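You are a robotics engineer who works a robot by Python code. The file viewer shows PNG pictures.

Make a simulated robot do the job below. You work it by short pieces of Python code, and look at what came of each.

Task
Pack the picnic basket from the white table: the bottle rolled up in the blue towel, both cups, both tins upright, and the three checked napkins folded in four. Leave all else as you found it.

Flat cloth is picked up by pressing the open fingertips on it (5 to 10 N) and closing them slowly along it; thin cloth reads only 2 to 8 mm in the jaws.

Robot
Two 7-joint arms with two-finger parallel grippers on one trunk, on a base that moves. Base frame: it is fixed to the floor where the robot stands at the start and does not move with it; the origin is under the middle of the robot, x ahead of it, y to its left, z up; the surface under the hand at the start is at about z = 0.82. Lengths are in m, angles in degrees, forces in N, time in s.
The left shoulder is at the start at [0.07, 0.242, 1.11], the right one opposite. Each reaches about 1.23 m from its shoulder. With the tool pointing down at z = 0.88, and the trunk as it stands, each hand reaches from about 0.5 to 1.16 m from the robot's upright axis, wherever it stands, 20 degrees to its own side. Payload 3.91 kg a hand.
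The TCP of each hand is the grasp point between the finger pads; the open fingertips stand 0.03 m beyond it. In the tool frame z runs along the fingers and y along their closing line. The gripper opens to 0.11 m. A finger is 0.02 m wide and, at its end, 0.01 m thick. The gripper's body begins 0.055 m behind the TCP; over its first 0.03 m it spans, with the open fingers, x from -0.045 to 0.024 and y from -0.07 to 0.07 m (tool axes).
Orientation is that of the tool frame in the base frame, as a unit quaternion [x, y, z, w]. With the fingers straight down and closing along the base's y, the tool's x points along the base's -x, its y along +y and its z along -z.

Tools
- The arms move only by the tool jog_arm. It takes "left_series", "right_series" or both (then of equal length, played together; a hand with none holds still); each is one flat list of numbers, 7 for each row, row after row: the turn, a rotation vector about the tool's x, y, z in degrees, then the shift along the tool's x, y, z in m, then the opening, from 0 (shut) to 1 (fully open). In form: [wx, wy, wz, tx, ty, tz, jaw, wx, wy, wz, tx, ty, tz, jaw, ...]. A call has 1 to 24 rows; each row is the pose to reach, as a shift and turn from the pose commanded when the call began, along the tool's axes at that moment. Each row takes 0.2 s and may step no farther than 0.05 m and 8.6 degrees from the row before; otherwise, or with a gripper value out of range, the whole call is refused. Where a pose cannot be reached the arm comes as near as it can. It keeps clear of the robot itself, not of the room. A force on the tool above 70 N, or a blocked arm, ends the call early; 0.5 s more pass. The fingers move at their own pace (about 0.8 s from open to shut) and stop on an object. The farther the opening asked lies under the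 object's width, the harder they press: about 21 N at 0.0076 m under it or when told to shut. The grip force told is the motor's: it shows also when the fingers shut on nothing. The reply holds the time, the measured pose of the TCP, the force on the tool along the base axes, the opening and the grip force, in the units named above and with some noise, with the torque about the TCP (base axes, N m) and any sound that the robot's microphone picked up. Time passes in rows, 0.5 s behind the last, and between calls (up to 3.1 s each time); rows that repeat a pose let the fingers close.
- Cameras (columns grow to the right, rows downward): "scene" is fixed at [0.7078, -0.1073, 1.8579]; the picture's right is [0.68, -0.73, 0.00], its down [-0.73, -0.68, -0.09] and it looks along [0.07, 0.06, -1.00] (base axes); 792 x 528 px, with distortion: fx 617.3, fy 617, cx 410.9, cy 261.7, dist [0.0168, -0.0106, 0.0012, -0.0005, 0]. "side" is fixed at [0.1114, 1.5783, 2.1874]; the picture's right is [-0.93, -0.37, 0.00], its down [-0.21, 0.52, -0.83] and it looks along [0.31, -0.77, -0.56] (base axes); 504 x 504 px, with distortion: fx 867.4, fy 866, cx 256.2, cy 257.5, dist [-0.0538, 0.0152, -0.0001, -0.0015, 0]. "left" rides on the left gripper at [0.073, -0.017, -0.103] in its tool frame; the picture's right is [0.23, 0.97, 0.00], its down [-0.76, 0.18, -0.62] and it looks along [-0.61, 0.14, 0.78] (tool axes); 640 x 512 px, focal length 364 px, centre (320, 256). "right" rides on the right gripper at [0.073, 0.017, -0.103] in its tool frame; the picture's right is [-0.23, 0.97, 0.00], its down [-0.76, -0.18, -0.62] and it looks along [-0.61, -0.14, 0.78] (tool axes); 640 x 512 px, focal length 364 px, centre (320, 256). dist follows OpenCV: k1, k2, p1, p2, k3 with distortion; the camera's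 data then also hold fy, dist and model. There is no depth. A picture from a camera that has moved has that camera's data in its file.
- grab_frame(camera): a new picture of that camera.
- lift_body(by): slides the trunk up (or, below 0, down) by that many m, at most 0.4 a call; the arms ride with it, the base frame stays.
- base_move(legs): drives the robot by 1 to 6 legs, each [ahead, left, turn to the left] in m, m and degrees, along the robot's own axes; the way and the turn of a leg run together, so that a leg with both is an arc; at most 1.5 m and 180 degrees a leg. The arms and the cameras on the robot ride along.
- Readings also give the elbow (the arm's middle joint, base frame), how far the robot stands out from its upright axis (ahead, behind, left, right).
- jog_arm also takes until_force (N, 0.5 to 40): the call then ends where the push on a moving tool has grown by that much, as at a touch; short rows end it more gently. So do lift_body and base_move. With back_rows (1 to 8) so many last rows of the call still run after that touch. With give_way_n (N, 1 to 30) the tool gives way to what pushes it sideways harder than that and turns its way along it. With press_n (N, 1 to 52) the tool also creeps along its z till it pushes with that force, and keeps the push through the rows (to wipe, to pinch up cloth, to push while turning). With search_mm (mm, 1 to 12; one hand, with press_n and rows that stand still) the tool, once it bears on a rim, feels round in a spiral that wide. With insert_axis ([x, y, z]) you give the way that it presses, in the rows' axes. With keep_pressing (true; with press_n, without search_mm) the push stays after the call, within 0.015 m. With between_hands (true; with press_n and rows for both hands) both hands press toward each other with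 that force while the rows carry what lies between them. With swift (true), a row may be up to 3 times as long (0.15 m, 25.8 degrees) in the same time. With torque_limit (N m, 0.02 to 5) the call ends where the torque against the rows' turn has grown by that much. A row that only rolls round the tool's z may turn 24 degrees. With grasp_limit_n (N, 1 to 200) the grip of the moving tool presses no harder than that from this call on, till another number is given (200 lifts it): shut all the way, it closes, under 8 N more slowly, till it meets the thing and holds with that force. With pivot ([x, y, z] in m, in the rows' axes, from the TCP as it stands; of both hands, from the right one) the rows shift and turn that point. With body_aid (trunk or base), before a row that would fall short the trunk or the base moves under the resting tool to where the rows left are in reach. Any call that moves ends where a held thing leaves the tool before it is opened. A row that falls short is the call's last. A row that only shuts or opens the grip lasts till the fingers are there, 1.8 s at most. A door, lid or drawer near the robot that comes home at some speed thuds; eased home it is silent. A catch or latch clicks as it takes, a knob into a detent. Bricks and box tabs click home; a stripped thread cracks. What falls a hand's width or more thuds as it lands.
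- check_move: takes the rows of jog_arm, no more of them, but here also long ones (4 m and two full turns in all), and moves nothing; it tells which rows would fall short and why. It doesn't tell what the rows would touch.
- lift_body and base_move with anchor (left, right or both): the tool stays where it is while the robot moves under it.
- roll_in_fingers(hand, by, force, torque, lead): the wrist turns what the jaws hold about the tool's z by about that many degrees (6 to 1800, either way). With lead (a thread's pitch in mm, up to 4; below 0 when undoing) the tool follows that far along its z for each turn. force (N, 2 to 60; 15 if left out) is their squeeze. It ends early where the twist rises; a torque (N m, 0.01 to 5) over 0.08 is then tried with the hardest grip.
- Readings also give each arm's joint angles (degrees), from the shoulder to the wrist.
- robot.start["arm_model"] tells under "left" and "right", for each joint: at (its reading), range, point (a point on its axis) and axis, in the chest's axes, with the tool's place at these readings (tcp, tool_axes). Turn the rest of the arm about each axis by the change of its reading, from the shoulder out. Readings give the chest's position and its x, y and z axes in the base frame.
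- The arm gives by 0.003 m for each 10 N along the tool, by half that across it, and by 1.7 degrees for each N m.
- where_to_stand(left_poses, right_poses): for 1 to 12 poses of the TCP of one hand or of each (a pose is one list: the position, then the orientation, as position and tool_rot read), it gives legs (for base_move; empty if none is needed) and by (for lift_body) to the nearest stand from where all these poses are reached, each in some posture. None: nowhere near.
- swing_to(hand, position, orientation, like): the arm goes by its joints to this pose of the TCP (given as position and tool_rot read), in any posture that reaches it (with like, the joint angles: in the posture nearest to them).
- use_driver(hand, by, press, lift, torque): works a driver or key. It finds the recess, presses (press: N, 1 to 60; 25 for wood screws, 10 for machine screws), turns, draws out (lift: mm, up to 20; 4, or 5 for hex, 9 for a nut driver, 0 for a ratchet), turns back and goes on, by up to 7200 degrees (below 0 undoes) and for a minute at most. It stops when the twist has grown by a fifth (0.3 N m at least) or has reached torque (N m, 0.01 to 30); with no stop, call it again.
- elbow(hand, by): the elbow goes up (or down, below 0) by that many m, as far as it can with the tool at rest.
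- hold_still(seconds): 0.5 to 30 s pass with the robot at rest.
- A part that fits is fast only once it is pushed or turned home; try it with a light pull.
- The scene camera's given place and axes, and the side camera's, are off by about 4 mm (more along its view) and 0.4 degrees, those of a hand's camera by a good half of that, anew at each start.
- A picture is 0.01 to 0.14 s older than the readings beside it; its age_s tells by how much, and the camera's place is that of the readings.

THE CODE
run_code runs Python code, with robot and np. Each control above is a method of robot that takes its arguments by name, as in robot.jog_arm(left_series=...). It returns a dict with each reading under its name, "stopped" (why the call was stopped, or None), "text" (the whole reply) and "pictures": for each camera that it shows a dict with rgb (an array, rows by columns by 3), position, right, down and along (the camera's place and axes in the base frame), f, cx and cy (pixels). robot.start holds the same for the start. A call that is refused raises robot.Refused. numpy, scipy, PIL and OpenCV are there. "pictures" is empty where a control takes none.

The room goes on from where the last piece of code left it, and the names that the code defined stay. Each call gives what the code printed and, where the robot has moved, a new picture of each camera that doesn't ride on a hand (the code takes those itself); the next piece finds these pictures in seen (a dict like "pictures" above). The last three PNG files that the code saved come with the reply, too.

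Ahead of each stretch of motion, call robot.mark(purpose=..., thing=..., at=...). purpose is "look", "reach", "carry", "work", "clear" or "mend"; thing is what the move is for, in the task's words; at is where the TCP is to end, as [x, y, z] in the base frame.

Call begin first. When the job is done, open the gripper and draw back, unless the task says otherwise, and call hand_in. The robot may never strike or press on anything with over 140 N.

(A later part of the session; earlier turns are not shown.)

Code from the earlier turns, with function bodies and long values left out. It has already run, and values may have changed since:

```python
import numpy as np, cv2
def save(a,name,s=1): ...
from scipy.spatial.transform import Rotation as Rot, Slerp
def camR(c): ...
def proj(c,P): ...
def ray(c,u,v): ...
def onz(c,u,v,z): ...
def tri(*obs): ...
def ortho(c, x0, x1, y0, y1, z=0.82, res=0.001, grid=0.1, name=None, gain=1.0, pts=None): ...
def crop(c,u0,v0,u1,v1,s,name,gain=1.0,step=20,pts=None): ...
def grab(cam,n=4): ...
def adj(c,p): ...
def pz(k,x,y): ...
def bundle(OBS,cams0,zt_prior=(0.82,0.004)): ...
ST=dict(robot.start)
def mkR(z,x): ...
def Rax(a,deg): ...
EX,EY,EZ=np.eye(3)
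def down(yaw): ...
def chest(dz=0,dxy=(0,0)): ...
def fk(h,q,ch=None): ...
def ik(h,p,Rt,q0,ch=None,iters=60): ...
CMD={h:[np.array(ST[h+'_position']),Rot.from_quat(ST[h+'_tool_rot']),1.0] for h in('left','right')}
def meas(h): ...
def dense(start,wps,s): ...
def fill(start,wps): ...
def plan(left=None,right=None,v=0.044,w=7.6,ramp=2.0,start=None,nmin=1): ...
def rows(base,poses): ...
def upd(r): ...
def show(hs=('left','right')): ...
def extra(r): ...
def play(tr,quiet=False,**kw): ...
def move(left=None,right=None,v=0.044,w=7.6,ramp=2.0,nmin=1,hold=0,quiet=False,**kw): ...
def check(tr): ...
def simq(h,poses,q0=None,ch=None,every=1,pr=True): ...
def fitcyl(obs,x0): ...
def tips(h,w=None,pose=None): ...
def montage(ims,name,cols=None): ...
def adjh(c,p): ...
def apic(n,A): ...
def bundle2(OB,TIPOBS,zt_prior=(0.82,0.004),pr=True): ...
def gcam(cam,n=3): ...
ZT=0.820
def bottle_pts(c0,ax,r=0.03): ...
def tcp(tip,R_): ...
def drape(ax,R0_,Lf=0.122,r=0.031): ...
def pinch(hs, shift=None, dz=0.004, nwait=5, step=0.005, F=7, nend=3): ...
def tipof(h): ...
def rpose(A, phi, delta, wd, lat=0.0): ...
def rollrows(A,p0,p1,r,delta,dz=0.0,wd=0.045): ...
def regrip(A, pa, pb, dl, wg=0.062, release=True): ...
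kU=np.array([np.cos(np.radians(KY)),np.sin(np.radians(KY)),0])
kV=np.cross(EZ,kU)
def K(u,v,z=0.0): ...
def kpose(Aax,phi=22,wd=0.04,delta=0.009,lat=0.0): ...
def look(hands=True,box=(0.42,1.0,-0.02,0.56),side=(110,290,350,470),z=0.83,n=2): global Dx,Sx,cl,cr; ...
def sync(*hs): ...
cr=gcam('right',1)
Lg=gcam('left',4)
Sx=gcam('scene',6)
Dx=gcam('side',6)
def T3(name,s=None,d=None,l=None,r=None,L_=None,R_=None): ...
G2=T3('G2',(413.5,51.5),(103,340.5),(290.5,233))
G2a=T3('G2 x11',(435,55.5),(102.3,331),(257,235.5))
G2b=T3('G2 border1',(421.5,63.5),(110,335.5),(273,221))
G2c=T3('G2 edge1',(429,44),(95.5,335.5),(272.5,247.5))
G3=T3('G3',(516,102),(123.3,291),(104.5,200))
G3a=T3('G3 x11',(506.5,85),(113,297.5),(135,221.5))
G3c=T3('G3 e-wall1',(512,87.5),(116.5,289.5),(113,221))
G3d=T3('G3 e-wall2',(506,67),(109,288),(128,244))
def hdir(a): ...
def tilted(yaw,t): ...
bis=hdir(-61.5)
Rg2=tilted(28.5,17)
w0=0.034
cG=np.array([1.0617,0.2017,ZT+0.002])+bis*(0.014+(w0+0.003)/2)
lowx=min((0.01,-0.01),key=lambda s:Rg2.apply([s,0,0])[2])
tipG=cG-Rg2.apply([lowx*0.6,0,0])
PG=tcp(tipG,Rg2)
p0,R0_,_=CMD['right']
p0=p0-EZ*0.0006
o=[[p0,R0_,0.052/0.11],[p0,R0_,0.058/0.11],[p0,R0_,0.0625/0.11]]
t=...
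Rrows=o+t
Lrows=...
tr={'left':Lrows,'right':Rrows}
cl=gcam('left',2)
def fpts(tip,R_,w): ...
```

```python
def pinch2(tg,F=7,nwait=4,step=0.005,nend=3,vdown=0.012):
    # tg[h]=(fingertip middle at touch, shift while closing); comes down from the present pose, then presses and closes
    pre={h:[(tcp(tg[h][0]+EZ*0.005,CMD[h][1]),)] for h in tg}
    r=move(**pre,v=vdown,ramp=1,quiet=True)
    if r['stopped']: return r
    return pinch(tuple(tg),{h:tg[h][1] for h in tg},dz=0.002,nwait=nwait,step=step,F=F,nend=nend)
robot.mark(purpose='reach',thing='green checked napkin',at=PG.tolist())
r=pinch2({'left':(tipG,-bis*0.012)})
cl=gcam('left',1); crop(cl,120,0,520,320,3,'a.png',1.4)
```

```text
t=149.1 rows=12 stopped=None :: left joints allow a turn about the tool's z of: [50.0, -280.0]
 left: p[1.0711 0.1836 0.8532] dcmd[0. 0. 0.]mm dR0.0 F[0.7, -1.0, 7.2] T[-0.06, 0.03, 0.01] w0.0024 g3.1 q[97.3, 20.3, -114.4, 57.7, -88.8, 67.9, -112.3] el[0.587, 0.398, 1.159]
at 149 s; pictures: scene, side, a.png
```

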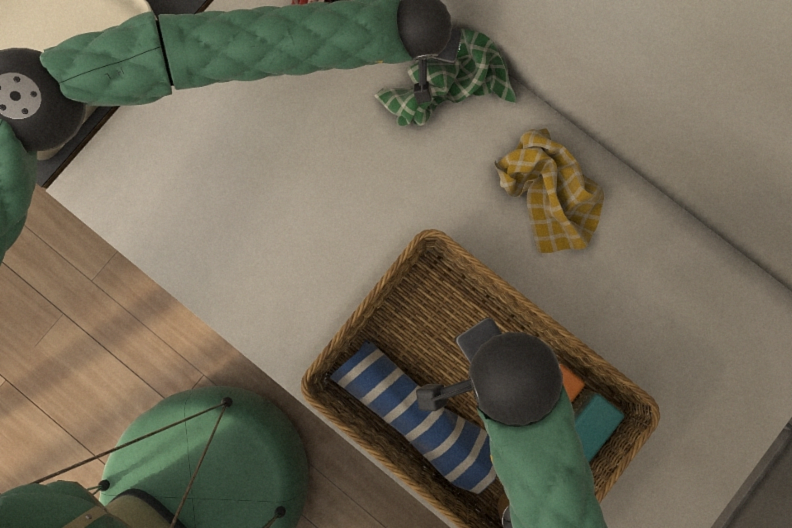

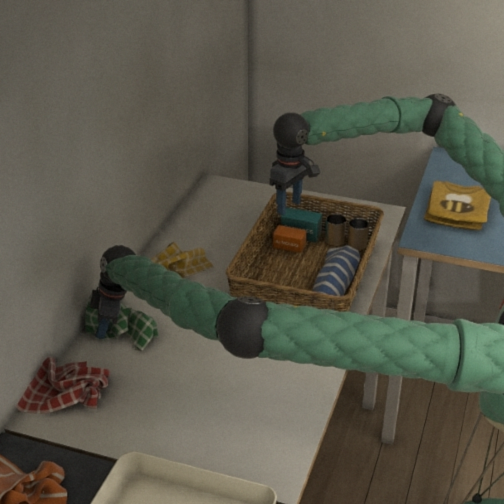

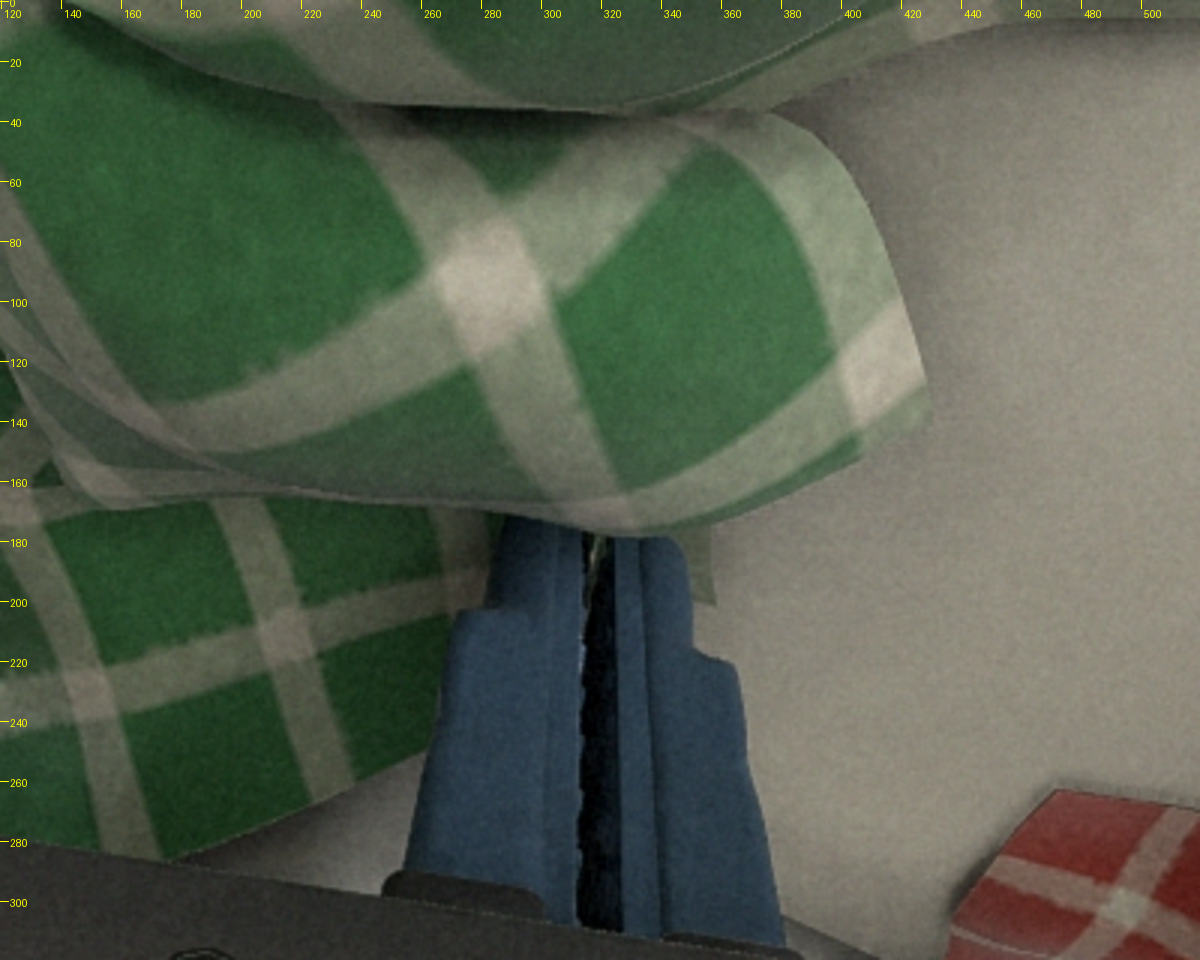

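```python
p0=CMD['left'][0].copy()
wl=[(p0+[-0.008,0.003,0.05],),(np.array([1.0,0.21,1.06]),),(np.array([0.84,0.23,1.24]),tilted(28.5,22))]
tr=plan(left=wl,v=0.03,ramp=3); check(tr); simq('left',tr['left'],every=30)
robot.mark(purpose='work',thing='green checked napkin',at=wl[-1][0].tolist())
play(tr)
look(box=(0.55,1.2,-0.1,0.55),side=(60,150,300,400),z=0.9)
```

```text
19 rows; every row is in reach
0 [1.071 0.184 0.858] e0.0000 [  96.   19. -114.   55.  -88.   68. -114.] el [0.59 0.39 1.15] wr [1.02 0.16 1.04]
18 [0.84 0.23 1.24] e0.0000 [ 127.   39. -110.   93.  -83.   89. -102.] el [0.43 0.55 1.37] wr [0.78 0.2  1.42]
t=153.9 rows=19 stopped=None :: left joints allow a turn about the tool's z of: [70.0, -280.0]
 left: p[0.8394 0.2325 1.2363] dcmd[-0.6  2.5 -3.7]mm dR0.4 F[0.1, 0.3, -0.5] T[-0.03, 0.0, 0.0] w0.0024 g2.4 q[127.7, 39.9, -109.2, 94.3, -83.1, 89.5, -101.7] el[0.423, 0.563, 1.366]
at 156 s; pictures: scene, side, a.png, b.png
```

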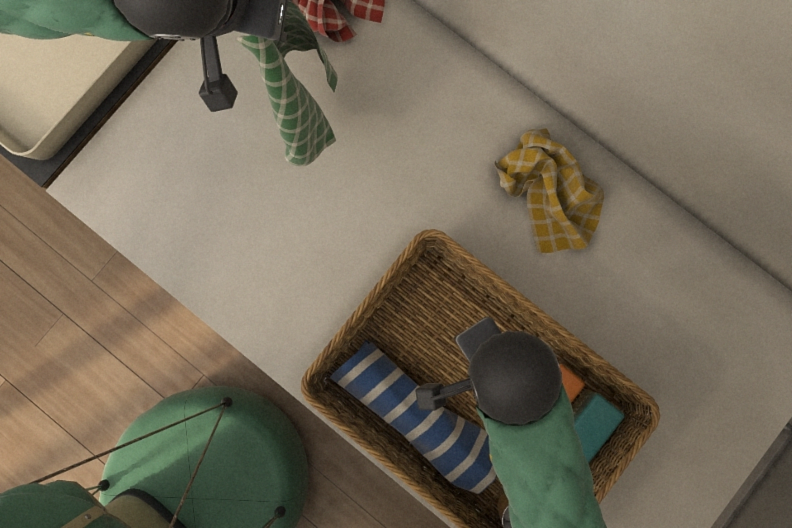

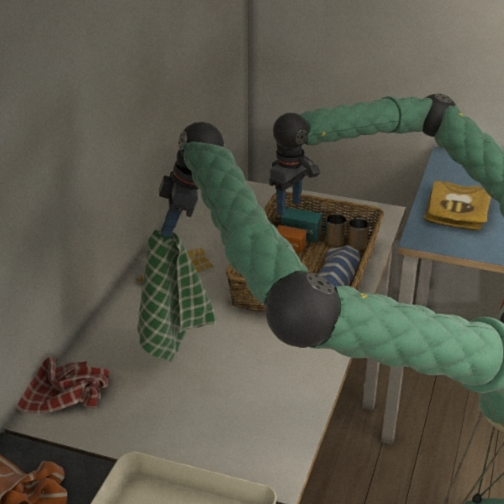

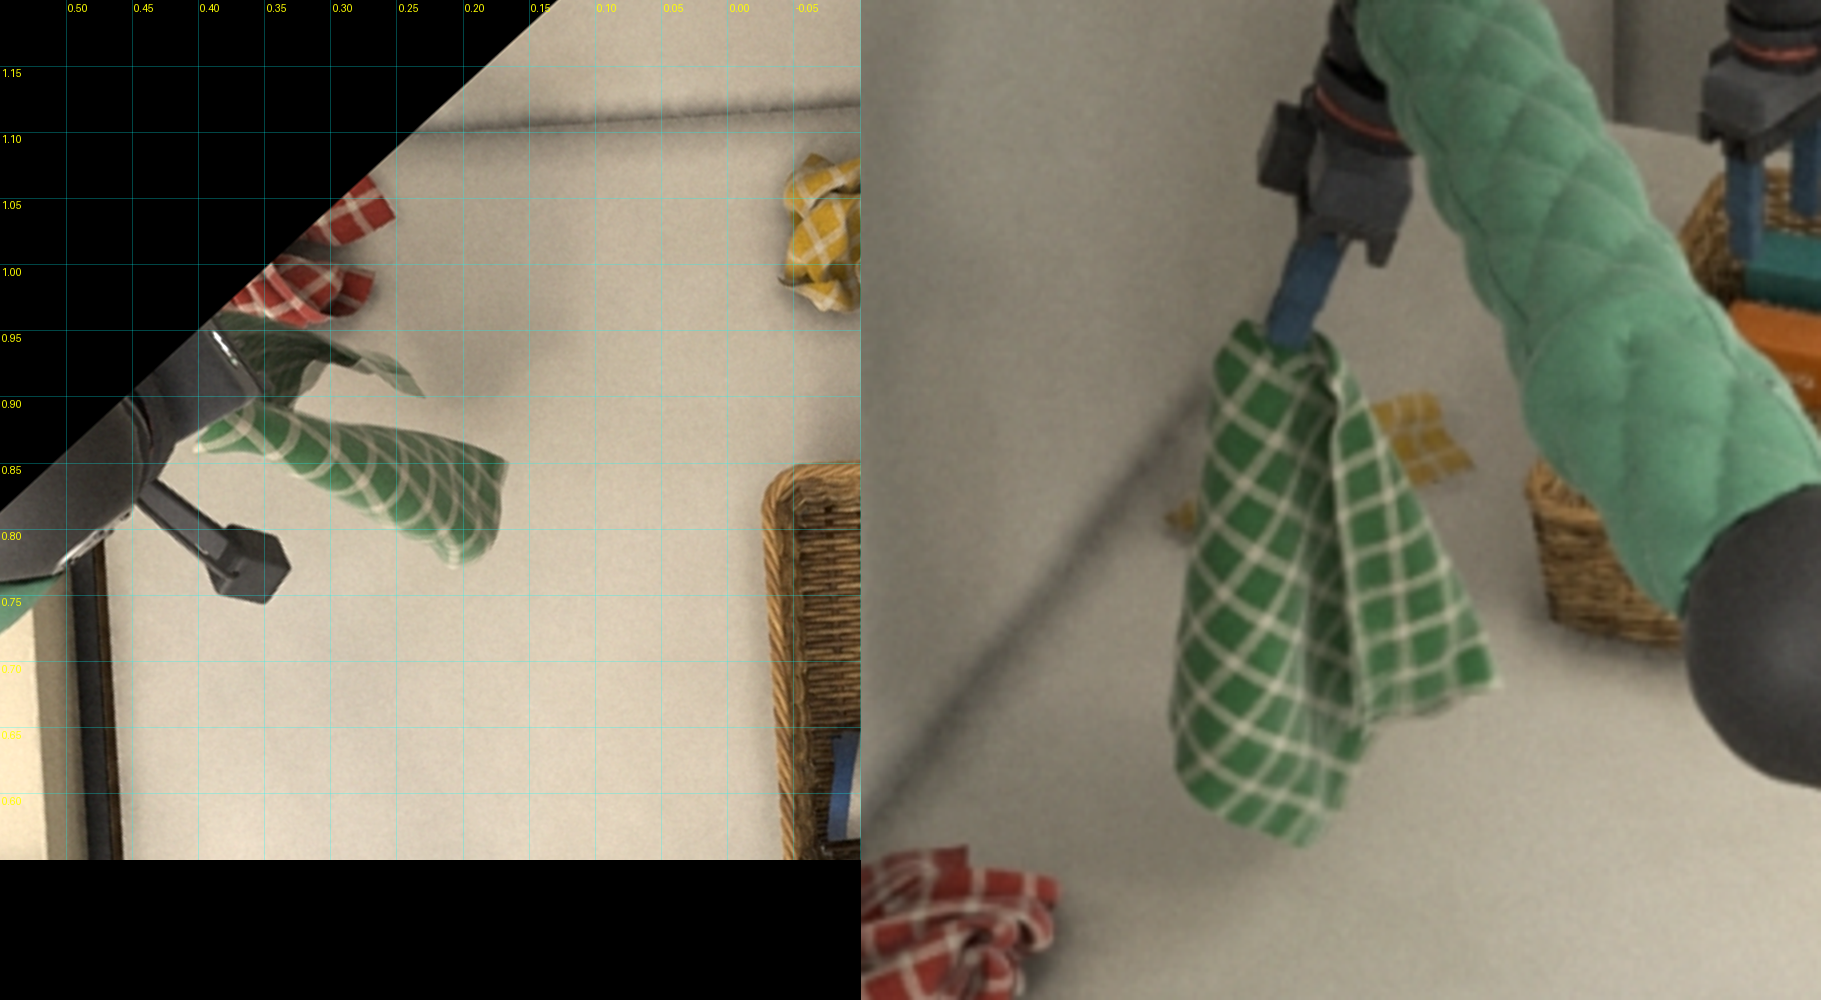

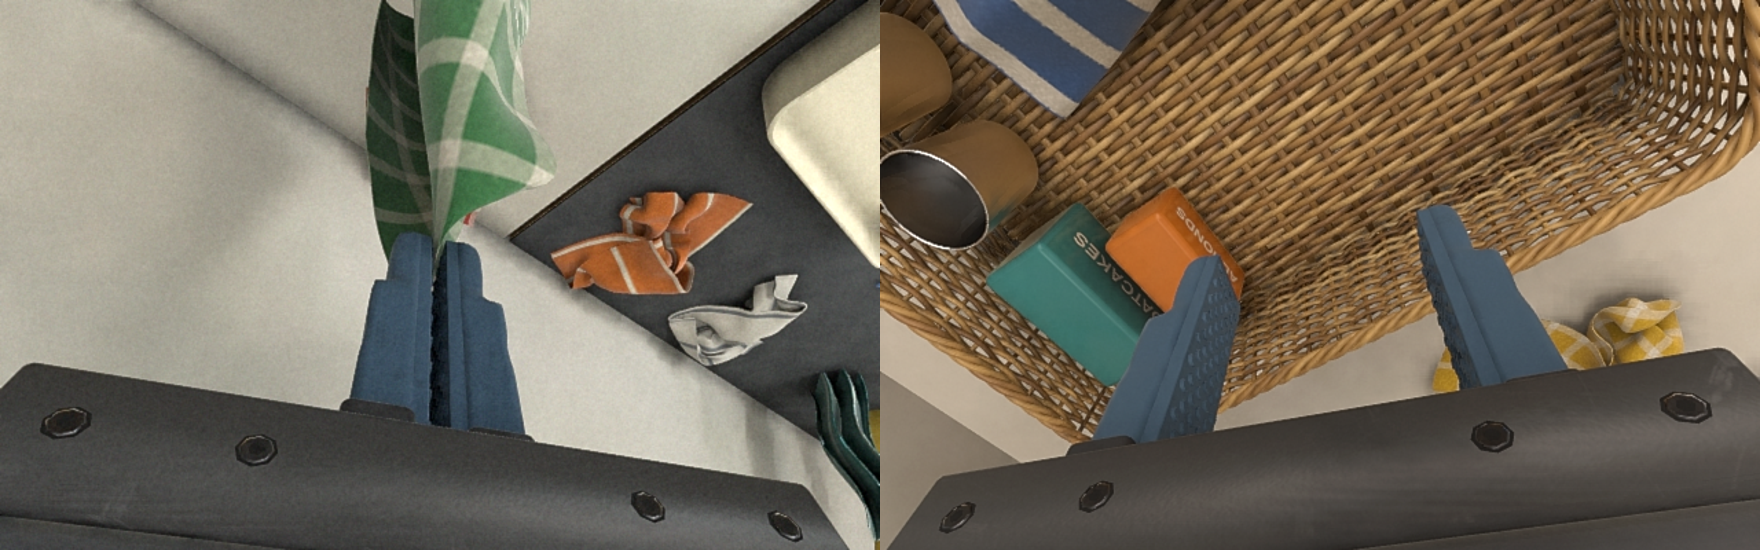

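```python
Sx=gcam('scene',5); Dx=gcam('side',5)
crop(Sx,225,0,360,180,7,'c1.png',1.6,step=10); crop(Dx,125,220,230,375,8,'c2.png',1.6,step=10)
```

```text
at 158 s; pictures: c1.png, c2.png
```

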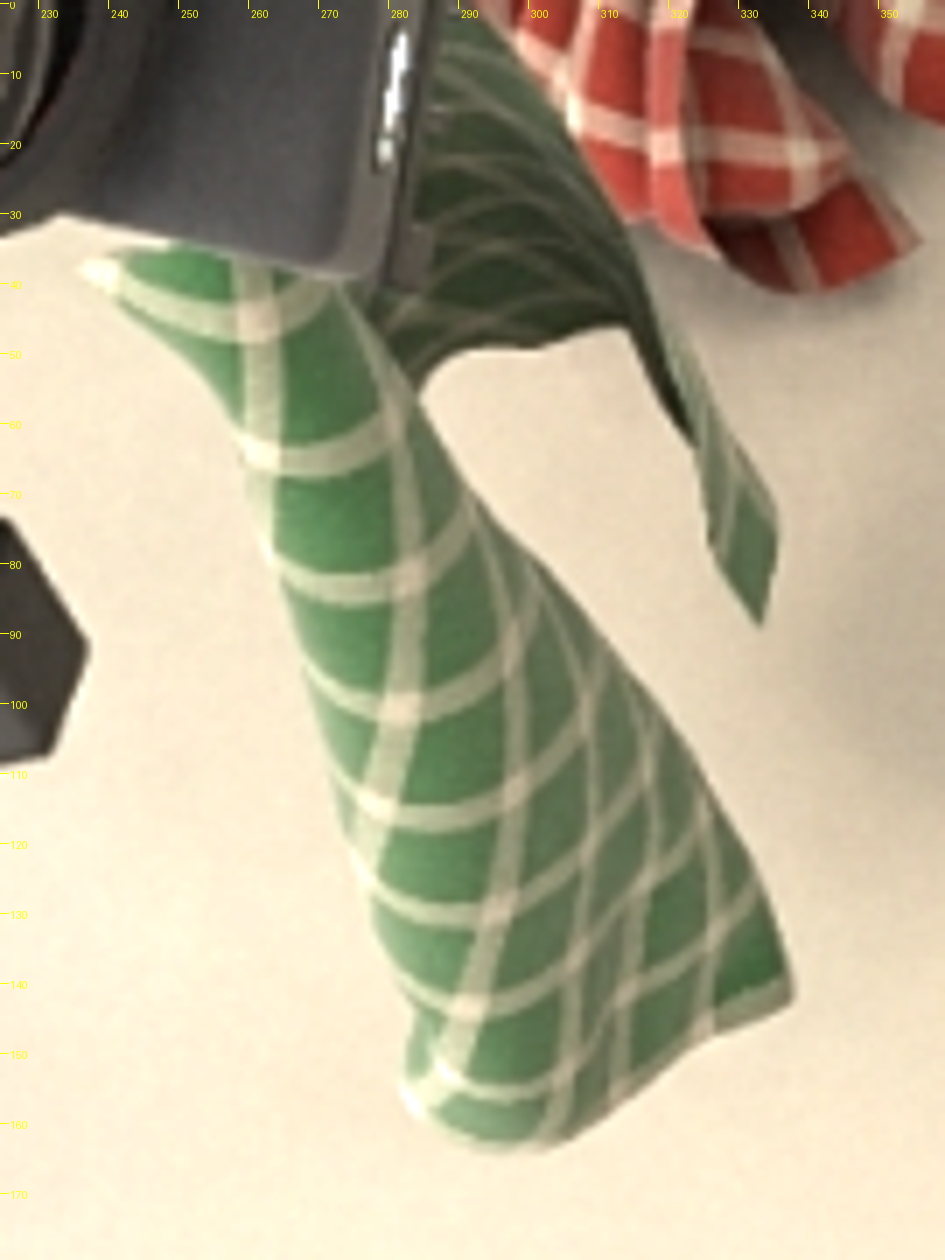

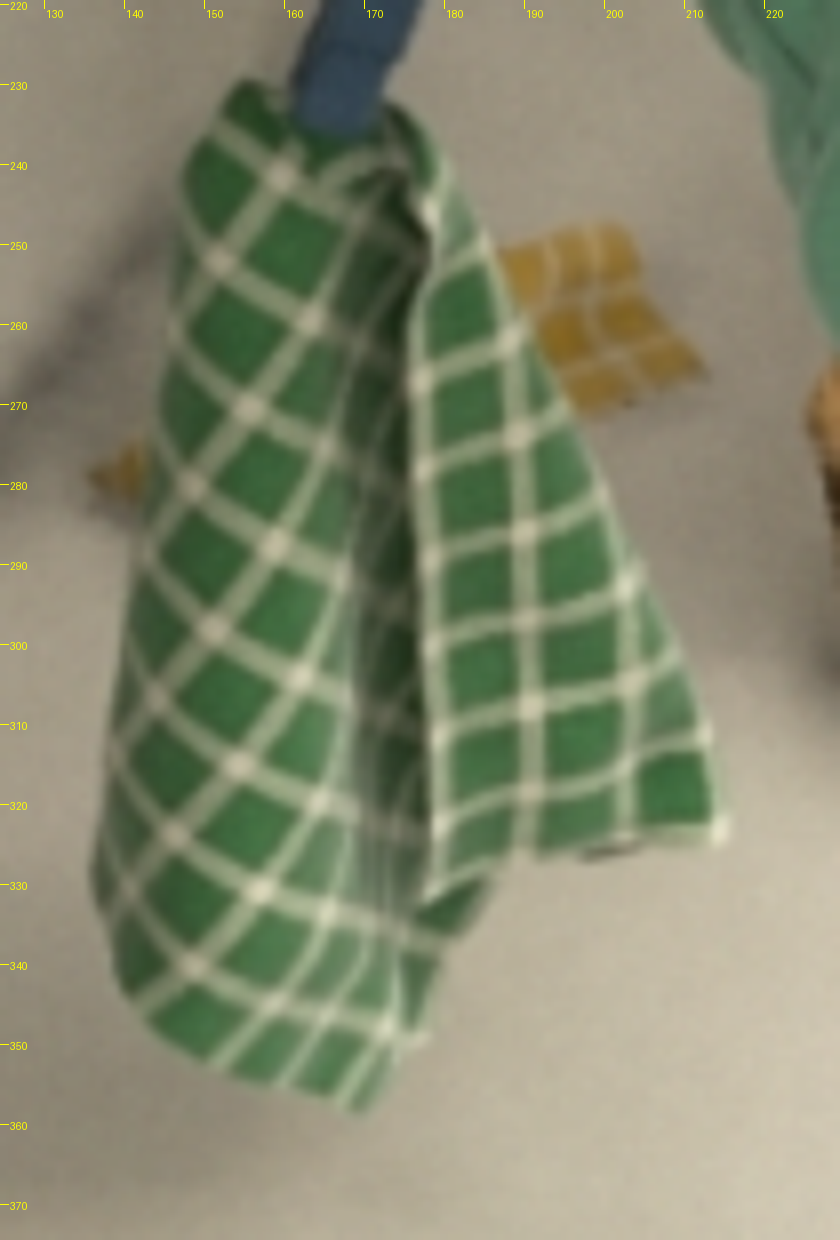

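```python
tipL=meas('left')[0]+meas('left')[1].apply([0,0,0.03]); print(tipL)
for z in(0.92,0.94,0.96): P=onz(Sx,333,89,z); print(P,np.linalg.norm(P-tipL),proj(Dx,P))
def sideR(az,dip):   # tool pointing level along azimuth az, dipped by dip degrees, camera on top
    return mkR(hdir(az)*np.cos(np.radians(dip))-EZ*np.sin(np.radians(dip)),EZ)
sync('left','right')
Rs=sideR(80,15); c3=onz(Sx,333,89,0.94)+EZ*0.012
pre=tcp(c3-Rs.apply([0,0,0.075]),Rs)
Rmid=Slerp([0,1],Rot.concatenate([CMD['right'][1],Rs]))(0.55)
tr=plan(right=[(np.array([0.82,-0.05,1.04]),Rmid,0.42),(pre,Rs,0.36)],w=8); check(tr); simq('right',tr['right'],every=5)
robot.mark(purpose='reach',thing='green checked napkin',at=tcp(c3,Rs).tolist())
play(tr)
cr=gcam('right',2); Sx=gcam('scene',3); Dx=gcam('side',3)
crop(cr,100,0,540,340,3,'c1.png',1.3,pts=[c3]); crop(Sx,265,0,400,180,6,'c2.png',1.6,step=10)
```

```text
[0.8491 0.2377 1.2084]
[0.8982 0.2248 0.92  ] 0.29283339410138687 [156.1007 331.5492]
[0.8942 0.2178 0.94  ] 0.2728890063605258 [158.5193 323.3952]
[0.8902 0.2107 0.96  ] 0.25321424112067553 [160.9567 315.1802]
16 rows; every row is in reach
0 [ 0.742 -0.215  1.07 ] e0.0000 [ 100.   48.  -86.  105.  -79.   98. -105.] el [ 0.46 -0.62  1.18] wr [ 0.74 -0.22  1.26]
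5 [ 0.793 -0.113  1.054] e0.0000 [ 92.  41. -81.  94. -64.  84. -85.] el [ 0.5  -0.57  1.13] wr [ 0.82 -0.2   1.22]
10 [0.842 0.008 1.023] e0.0000 [ 83.  35. -77.  90. -56.  58. -65.] el [ 0.53 -0.52  1.06] wr [ 0.85 -0.15  1.13]
15 [0.877 0.118 0.979] e0.0000 [ 75.  28. -77.  88. -57.  30. -49.] el [ 0.55 -0.47  0.99] wr [ 0.84 -0.06  1.03]
t=163.2 rows=16 stopped=stopped in row 16 (right hand): the arm was blocked (forearm on something outside); the commanded pose is now the measured one :: right joints allow a turn about the tool's z of: [310.0, -130.0] | the right forearm leant on something, up to 79 N | hardest press of base, trunk or arm so far: 78 N | stops so far: 1 | stopped in row 16 (right hand): the arm was blocked (forearm on something outside); the commanded pose is now the measured one
 right: p[0.8767 0.1178 0.9876] dcmd[0. 0. 0.]mm dR0.0 F[-0.2, 1.6, 0.2] T[0.0, -0.11, -0.14] w0.0405 g0.0 q[78.7, 29.4, -80.3, 90.3, -54.5, 27.7, -48.5] el[0.551, -0.476, 1.018]
at 165 s; hardest press of base, trunk or arm so far: 78 N; pictures: scene, side, c1.png, c2.png
```

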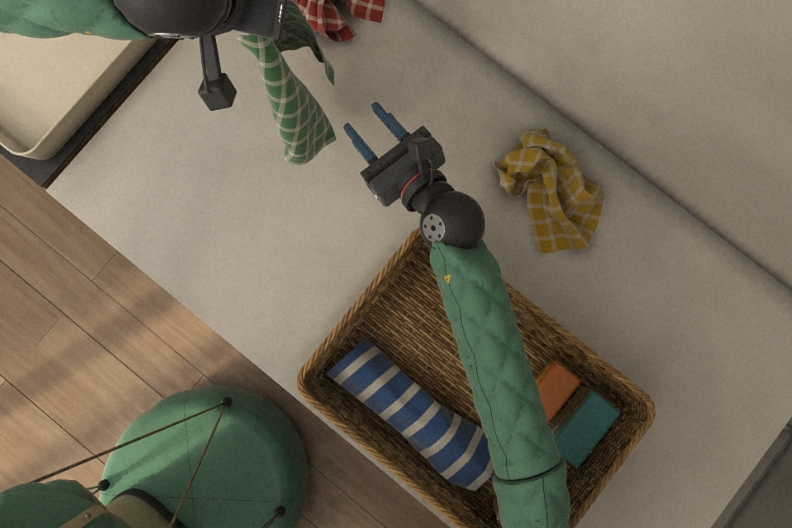

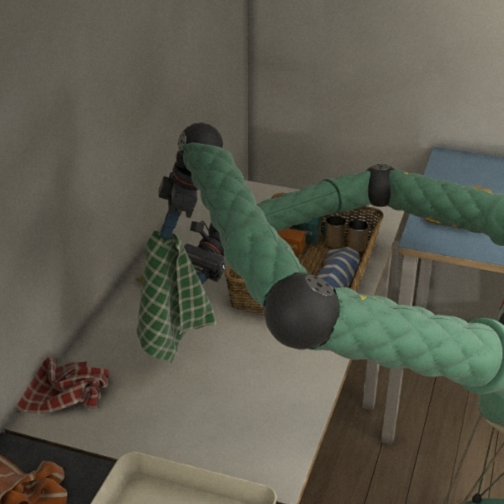

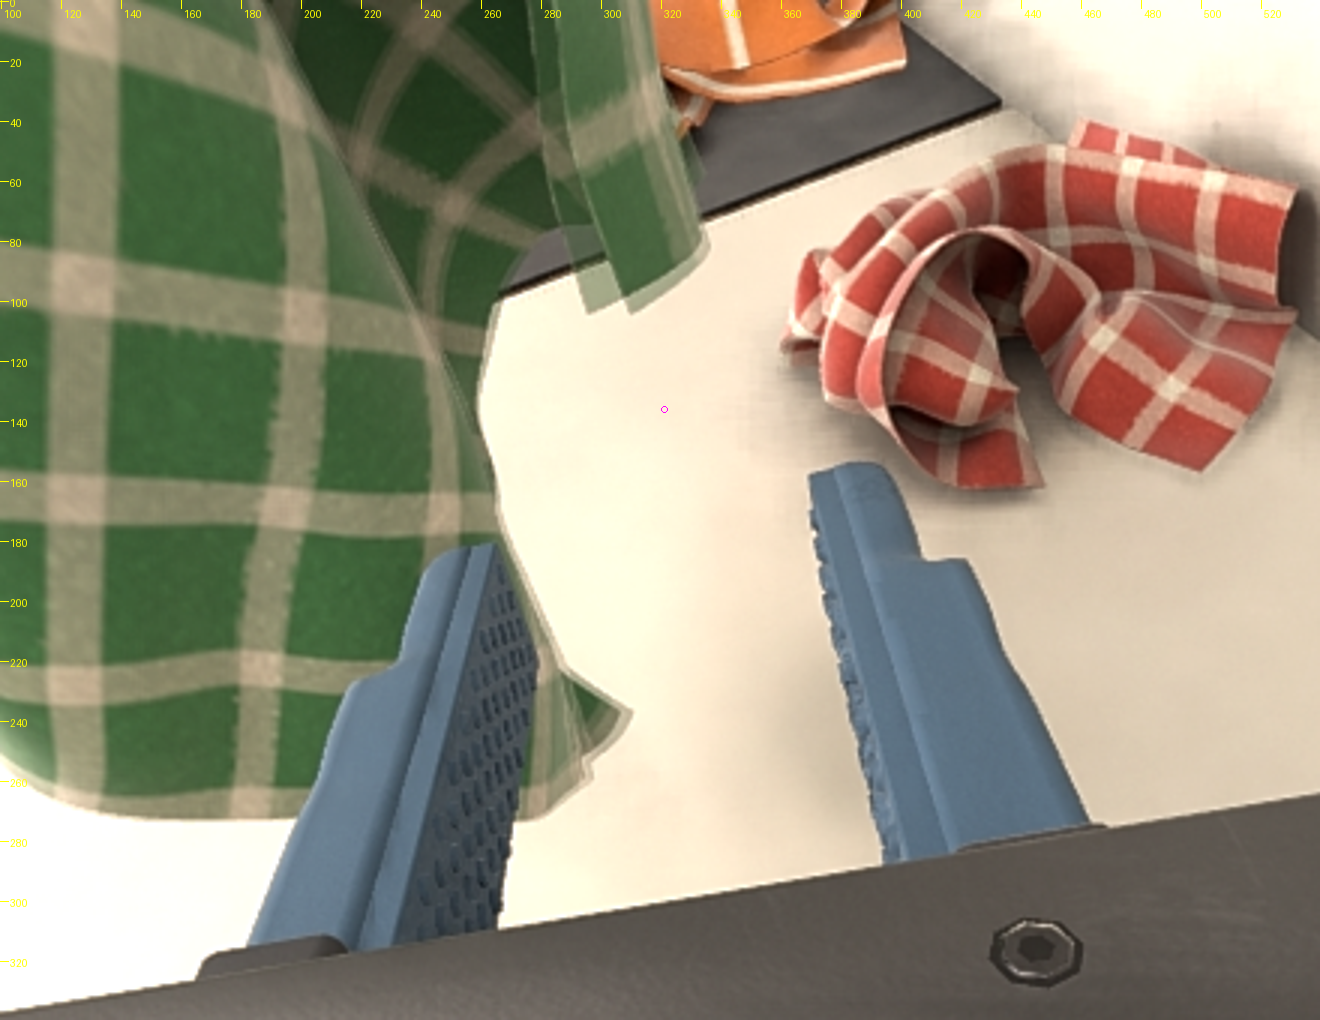

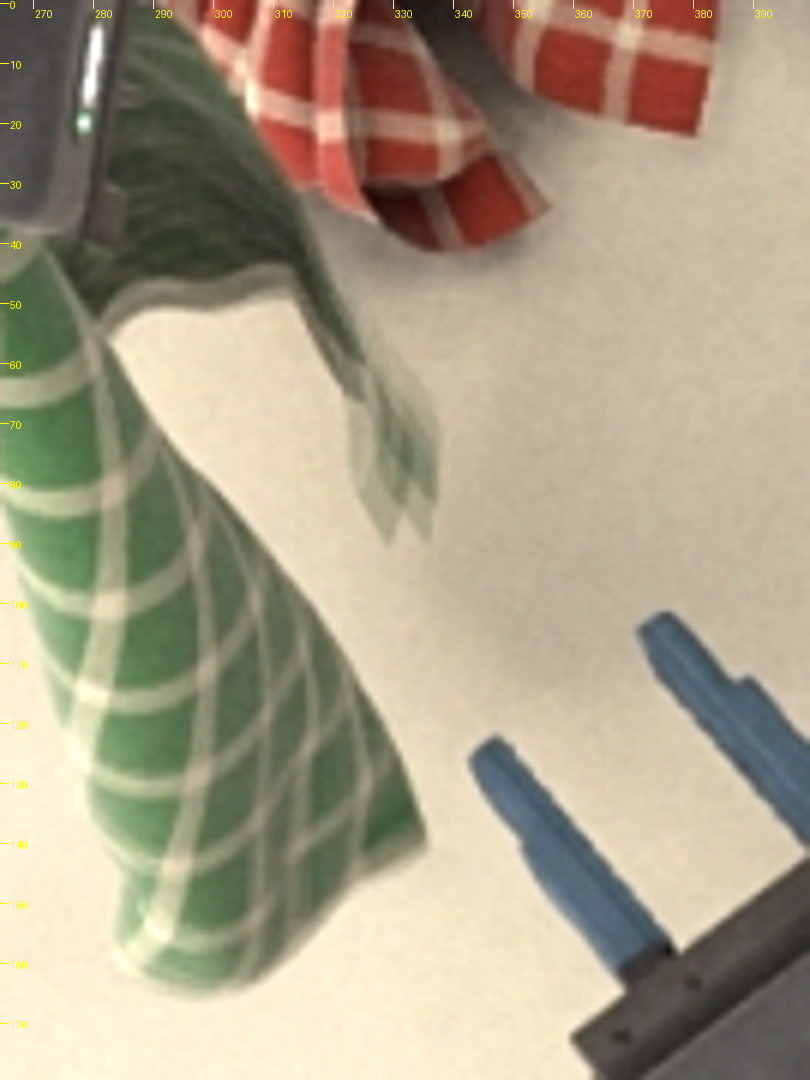

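```python
robot.mark(purpose='mend',thing='right elbow off the basket',at=meas('right')[0].tolist())
r=robot.elbow(hand='right',by=0.18); upd(r); print(extra(r)); show(); print(ST['chest position'])
def boxdist(P,c,ax,half):
    q=np.abs((P-c)@np.array(ax).T)-half; return np.linalg.norm(np.maximum(q,0),axis=-1)+np.minimum(q.max(-1),0)
def armclear(pts):
    s=np.linspace(0,1,15)[:,None]
    P=np.r_[pts[1]+(pts[3]-pts[1])*s,pts[3]+(pts[5]-pts[3])*s]; rad=np.r_[np.linspace(.07,.075,15),[.08,.07],np.linspace(.06,.045,12),.052]
    d={'basket':(boxdist(P,K(0,0,0.05),[kU,kV,EZ],[0.165,0.235,0.06])-rad).min(),
       'tray':(boxdist(P,np.array([0.64,0.80,0.87]),np.eye(3),[0.2,0.29,0.07])-rad).min(),
       'table':(P[:,2]-rad-0.88).min(),'wall':(1.147-0.057*P[:,1]-P[:,0]-rad).min(),
       'cam':(np.linalg.norm(P-[0.708,-0.107,1.858],axis=1)-rad-0.1).min()}
    k=min(d,key=d.get); return d[k],k
def check(tr,margin=0.035):
    n=len(next(iter(tr.values()))); idx=np.unique(np.linspace(0,n-1,min(n,24)).round().astype(int))
    r=robot.check_move(**{h+'_series':rows(CMD[h],[tr[h][i] for i in idx]) for h in tr}); ok='every row is in reach' in r['text']; msg=''
    for h in tr:
        q=np.array(ST[h+'_joint angles'],float); best=(9,'',0); ez=9
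        for i,(p,r_,*_) in enumerate(tr[h]):
            q,e,pts=ik(h,np.array(p,float),r_,q); c_=armclear(pts); ez=min(ez,pts[3][2])
            if c_[0]<best[0]: best=(c_[0],c_[1],i)
        msg+=f' [{h}: clear {best[0]:.3f} from {best[1]} at row {best[2]}, lowest elbow {ez:.2f}, end q{q.round(0)}]'
        ok=ok and best[0]>margin
    print(n,'rows;',r['text'],msg)
    if not ok: raise RuntimeError('check failed')
for h in('left','right'): print(h,armclear(fk(h,ST[h+'_joint angles'])[2]))
print('at the mishap',armclear(fk('right',[78.7,29.4,-80.3,90.3,-54.5,27.7,-48.5])[2]))
cr=gcam('right',1); Sx=gcam('scene',1); Dx=gcam('side',3)
crop(cr,100,0,540,340,3,'c1.png',1.1,pts=[c3]); crop(Sx,265,0,400,180,6,'c2.png',1.6,step=10); crop(Dx,120,190,400,380,5,'c3.png',1.5)
```

```text
hardest press of base, trunk or arm so far: 78 N | stops so far: 1
 left: p[0.8399 0.2339 1.2348] dcmd[ 0.5  1.4 -1.5]mm dR0.4 F[0.1, 0.4, -0.4] T[-0.04, 0.01, 0.0] w0.0024 g2.7 q[127.6, 40.0, -108.9, 94.4, -83.2, 89.7, -101.6] el[0.424, 0.563, 1.365]
 right: p[0.8775 0.1171 0.987 ] dcmd[ 0.8 -0.7 -0.6]mm dR0.2 F[-0.1, 1.3, 0.1] T[0.03, -0.11, -0.14] w0.0405 g0.2 q[101.6, 26.9, -113.5, 90.3, 15.8, 19.6, -101.9] el[0.56, -0.457, 1.194]
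[0.012, 0.0012, 1.1067]
left (np.float64(0.15688027445582742), 'table')
right (np.float64(0.052364139801656766), 'basket')
at the mishap (np.float64(-0.0025171751327748154), 'basket')
at 168 s; hardest press of base, trunk or arm so far: 78 N; pictures: scene, side, c1.png, c2.png, c3.png
```

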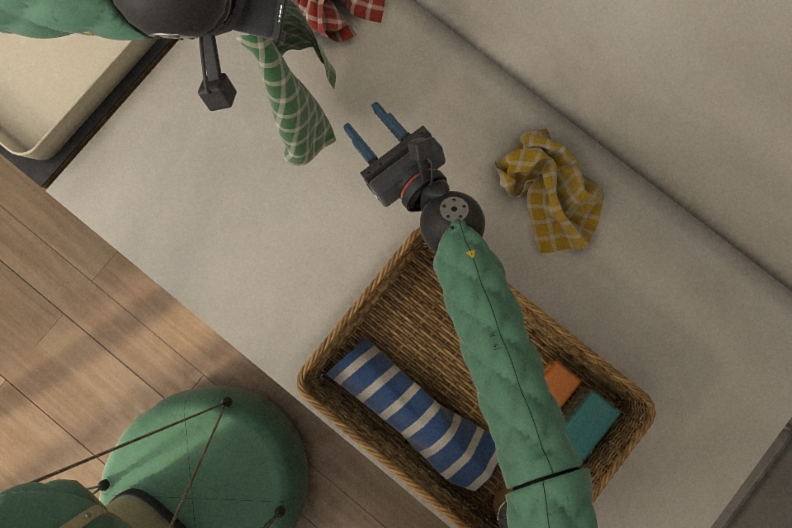

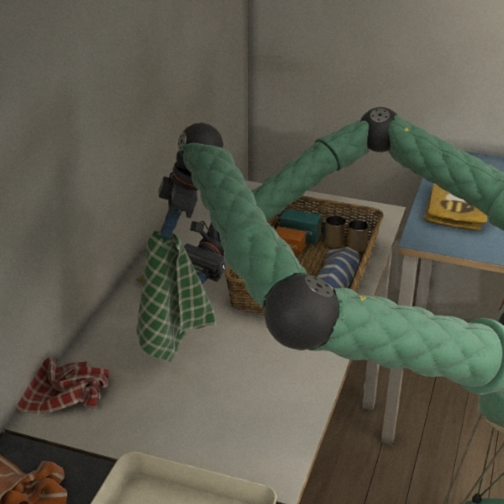

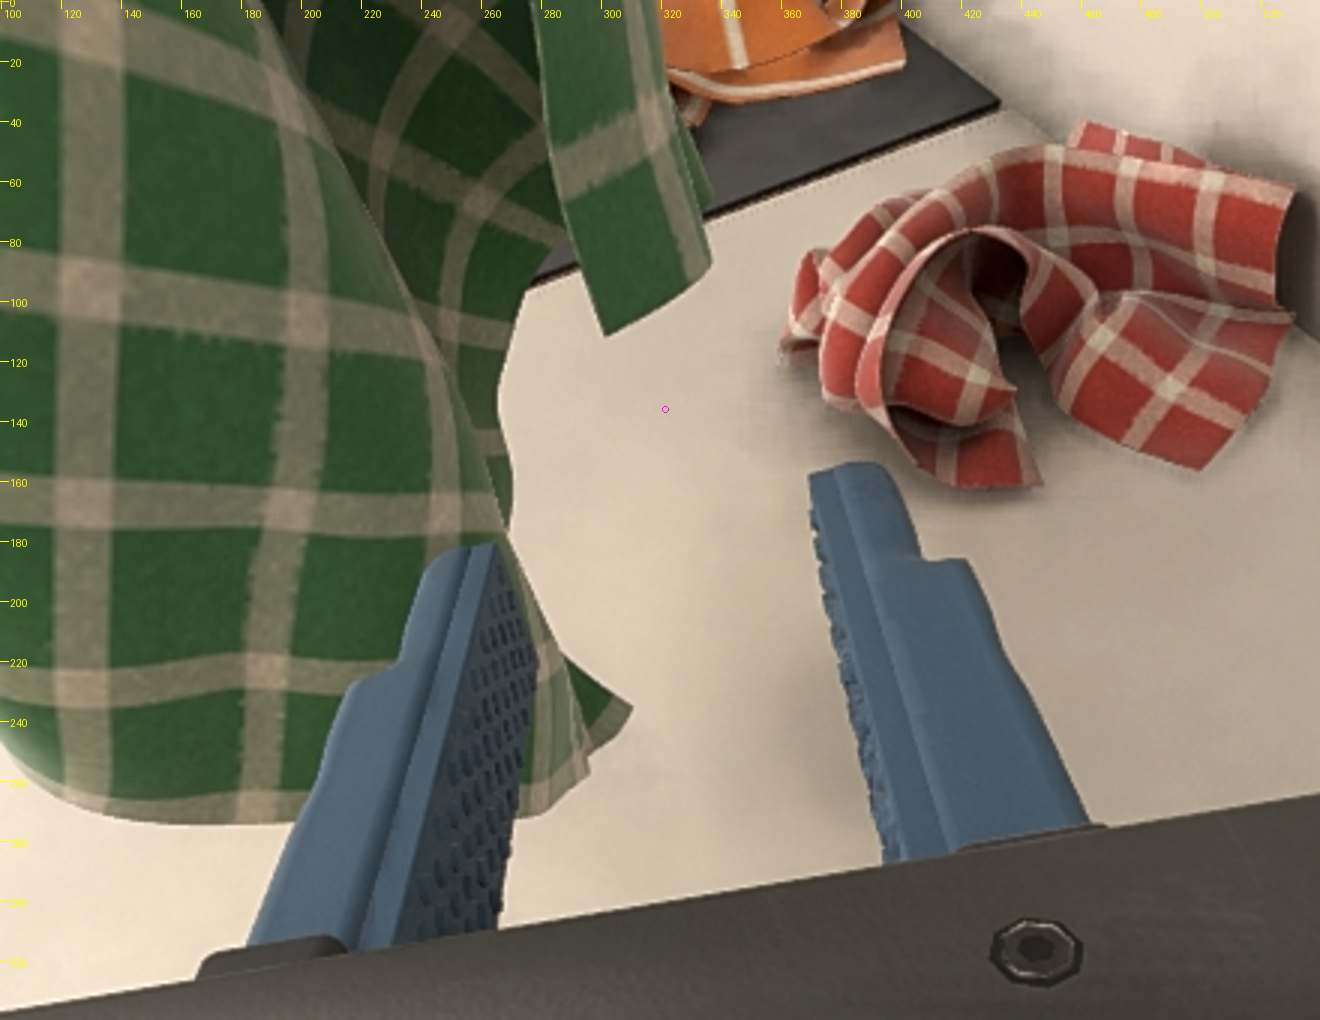

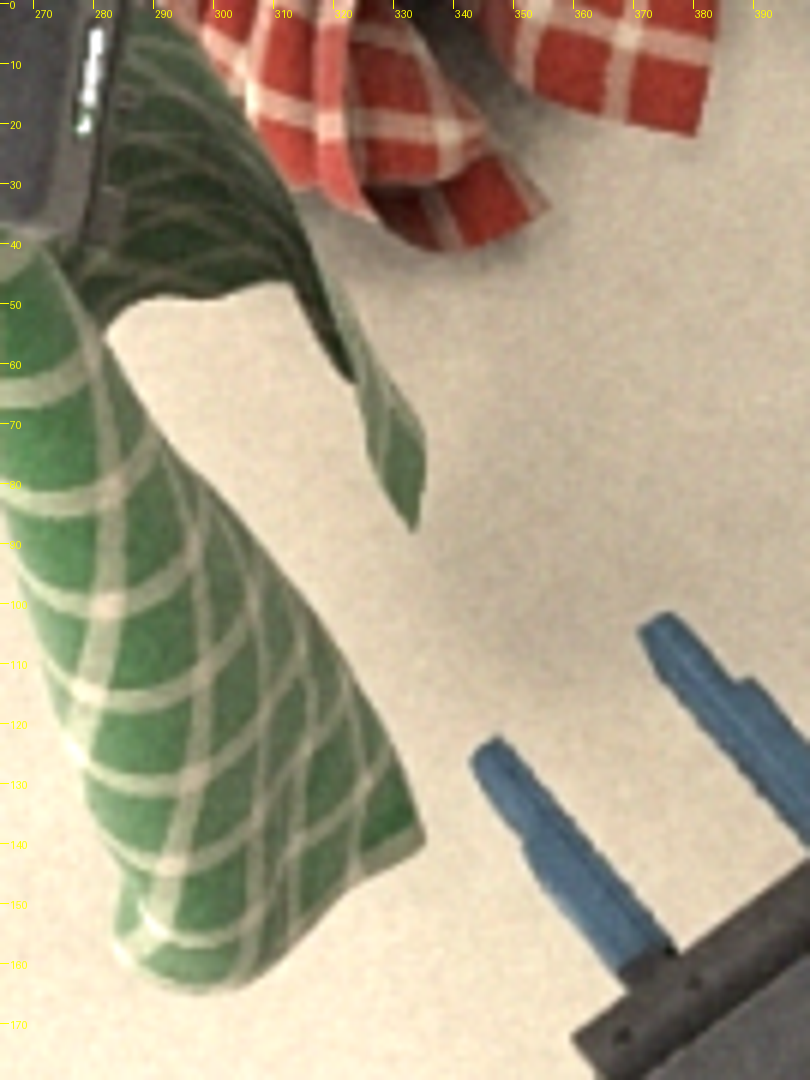

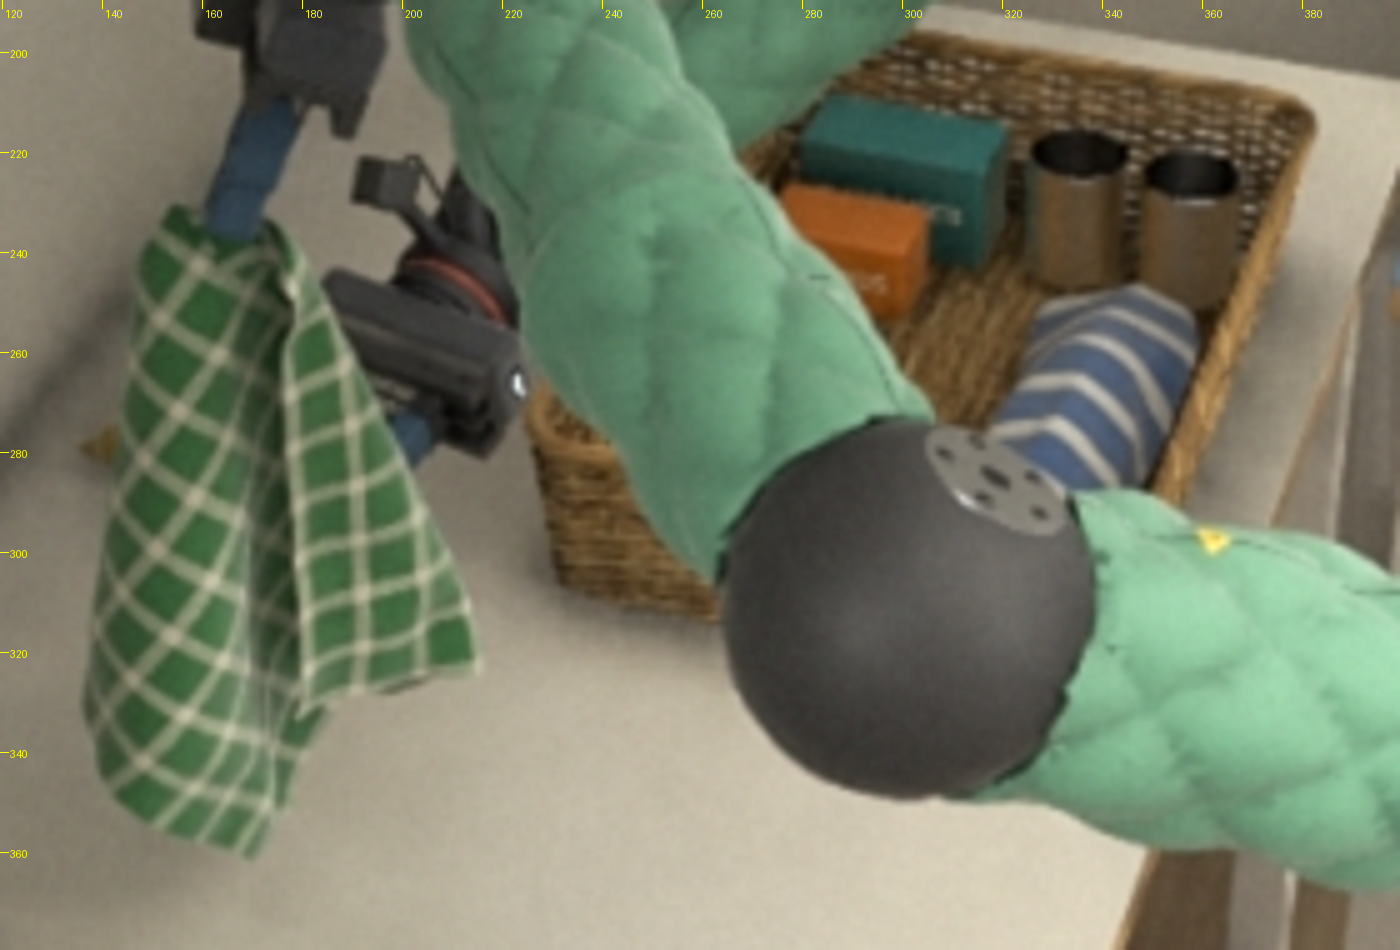

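```python
g3=T3('G3',s=(333,88),r=(301.5,111.5))
g3b=T3('bottom edge 1 cell',s=(335.3,74),r=(334,90))
g3h=T3('held edge 1 cell',s=(327,78),r=(286.5,62))
print(np.linalg.norm(g3b-g3),np.linalg.norm(g3h-g3),np.linalg.norm(g3-tipL))
n=np.cross(g3b-g3,g3h-g3); print(n/np.linalg.norm(n),(g3b-g3),(g3h-g3))
print('near wing',T3('nw',s=(335.5,140),r=(282,273)))
```

```text
G3 [0.8869 0.2049 0.979 ] [[-0.2, 0.3], [0.9, -0.6]]
bottom edge 1 cell [0.9064 0.218  0.9767] [[0.2, -0.2], [-0.8, 0.4]]
held edge 1 cell [0.8872 0.2137 1.0008] [[-0.4, 0.5], [1.6, -1.1]]
0.02358474059022505 0.02343008353618212 0.2347424807565954
[ 0.5546 -0.7744  0.3046] [ 0.0195  0.013  -0.0024] [0.0003 0.0088 0.0217]
nw [0.8442 0.1732 0.8948] [[0.0, 0.0], [0.0, -0.1]]
near wing [0.8442 0.1732 0.8948]
at 168 s; hardest press of base, trunk or arm so far: 78 N; pictures: none, as the robot has not moved
```

```python
sync('right')
az=73; a_=hdir(az); l_=hdir(az-90); Rs=sideR(az,12)
tip3=g3+a_*0.021+l_*0.006+EZ*0.010
tr=plan(right=[(tcp(tip3-a_*0.045+l_*0.002+EZ*0.004,Rs),Rs,0.35),(tcp(tip3,Rs),Rs,0.35)],v=0.02,ramp=2)
e=tr['right'][-1]; tr['right']+=[[e[0],Rs,0.22],[e[0],Rs,0.11]]+[[e[0],Rs,0.0]]*3
check(tr)
robot.mark(purpose='reach',thing='green checked napkin',at=e[0].tolist())
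play(tr)
cr=gcam('right',1); Sx=gcam('scene',1)
crop(cr,100,0,540,340,2,'c1.png',1.1); crop(Sx,265,0,400,180,5,'c2.png',1.6,step=10)
```

```text
12 rows; every row is in reach  [right: clear 0.046 from basket at row 0, lowest elbow 1.15, end q[  96.   21. -107.   86.   18.    9. -104.]]
t=171.6 rows=12 stopped=None :: right joints allow a turn about the tool's z of: [320.0, -140.0] | hardest press of base, trunk or arm so far: 78 N | stops so far: 1
 right: p[0.8899 0.194  0.9947] dcmd[-0.2711 -1.1947 -0.5857]mm dR0.4 F[-0.1, 1.1, 0.0] T[0.06, -0.12, -0.13] w0.0019 g20.7 q[96.4, 21.8, -105.9, 88.2, 16.3, 7.8, -101.8] el[0.583, -0.41, 1.155]
at 172 s; hardest press of base, trunk or arm so far: 78 N; pictures: scene, side, c1.png, c2.png
```

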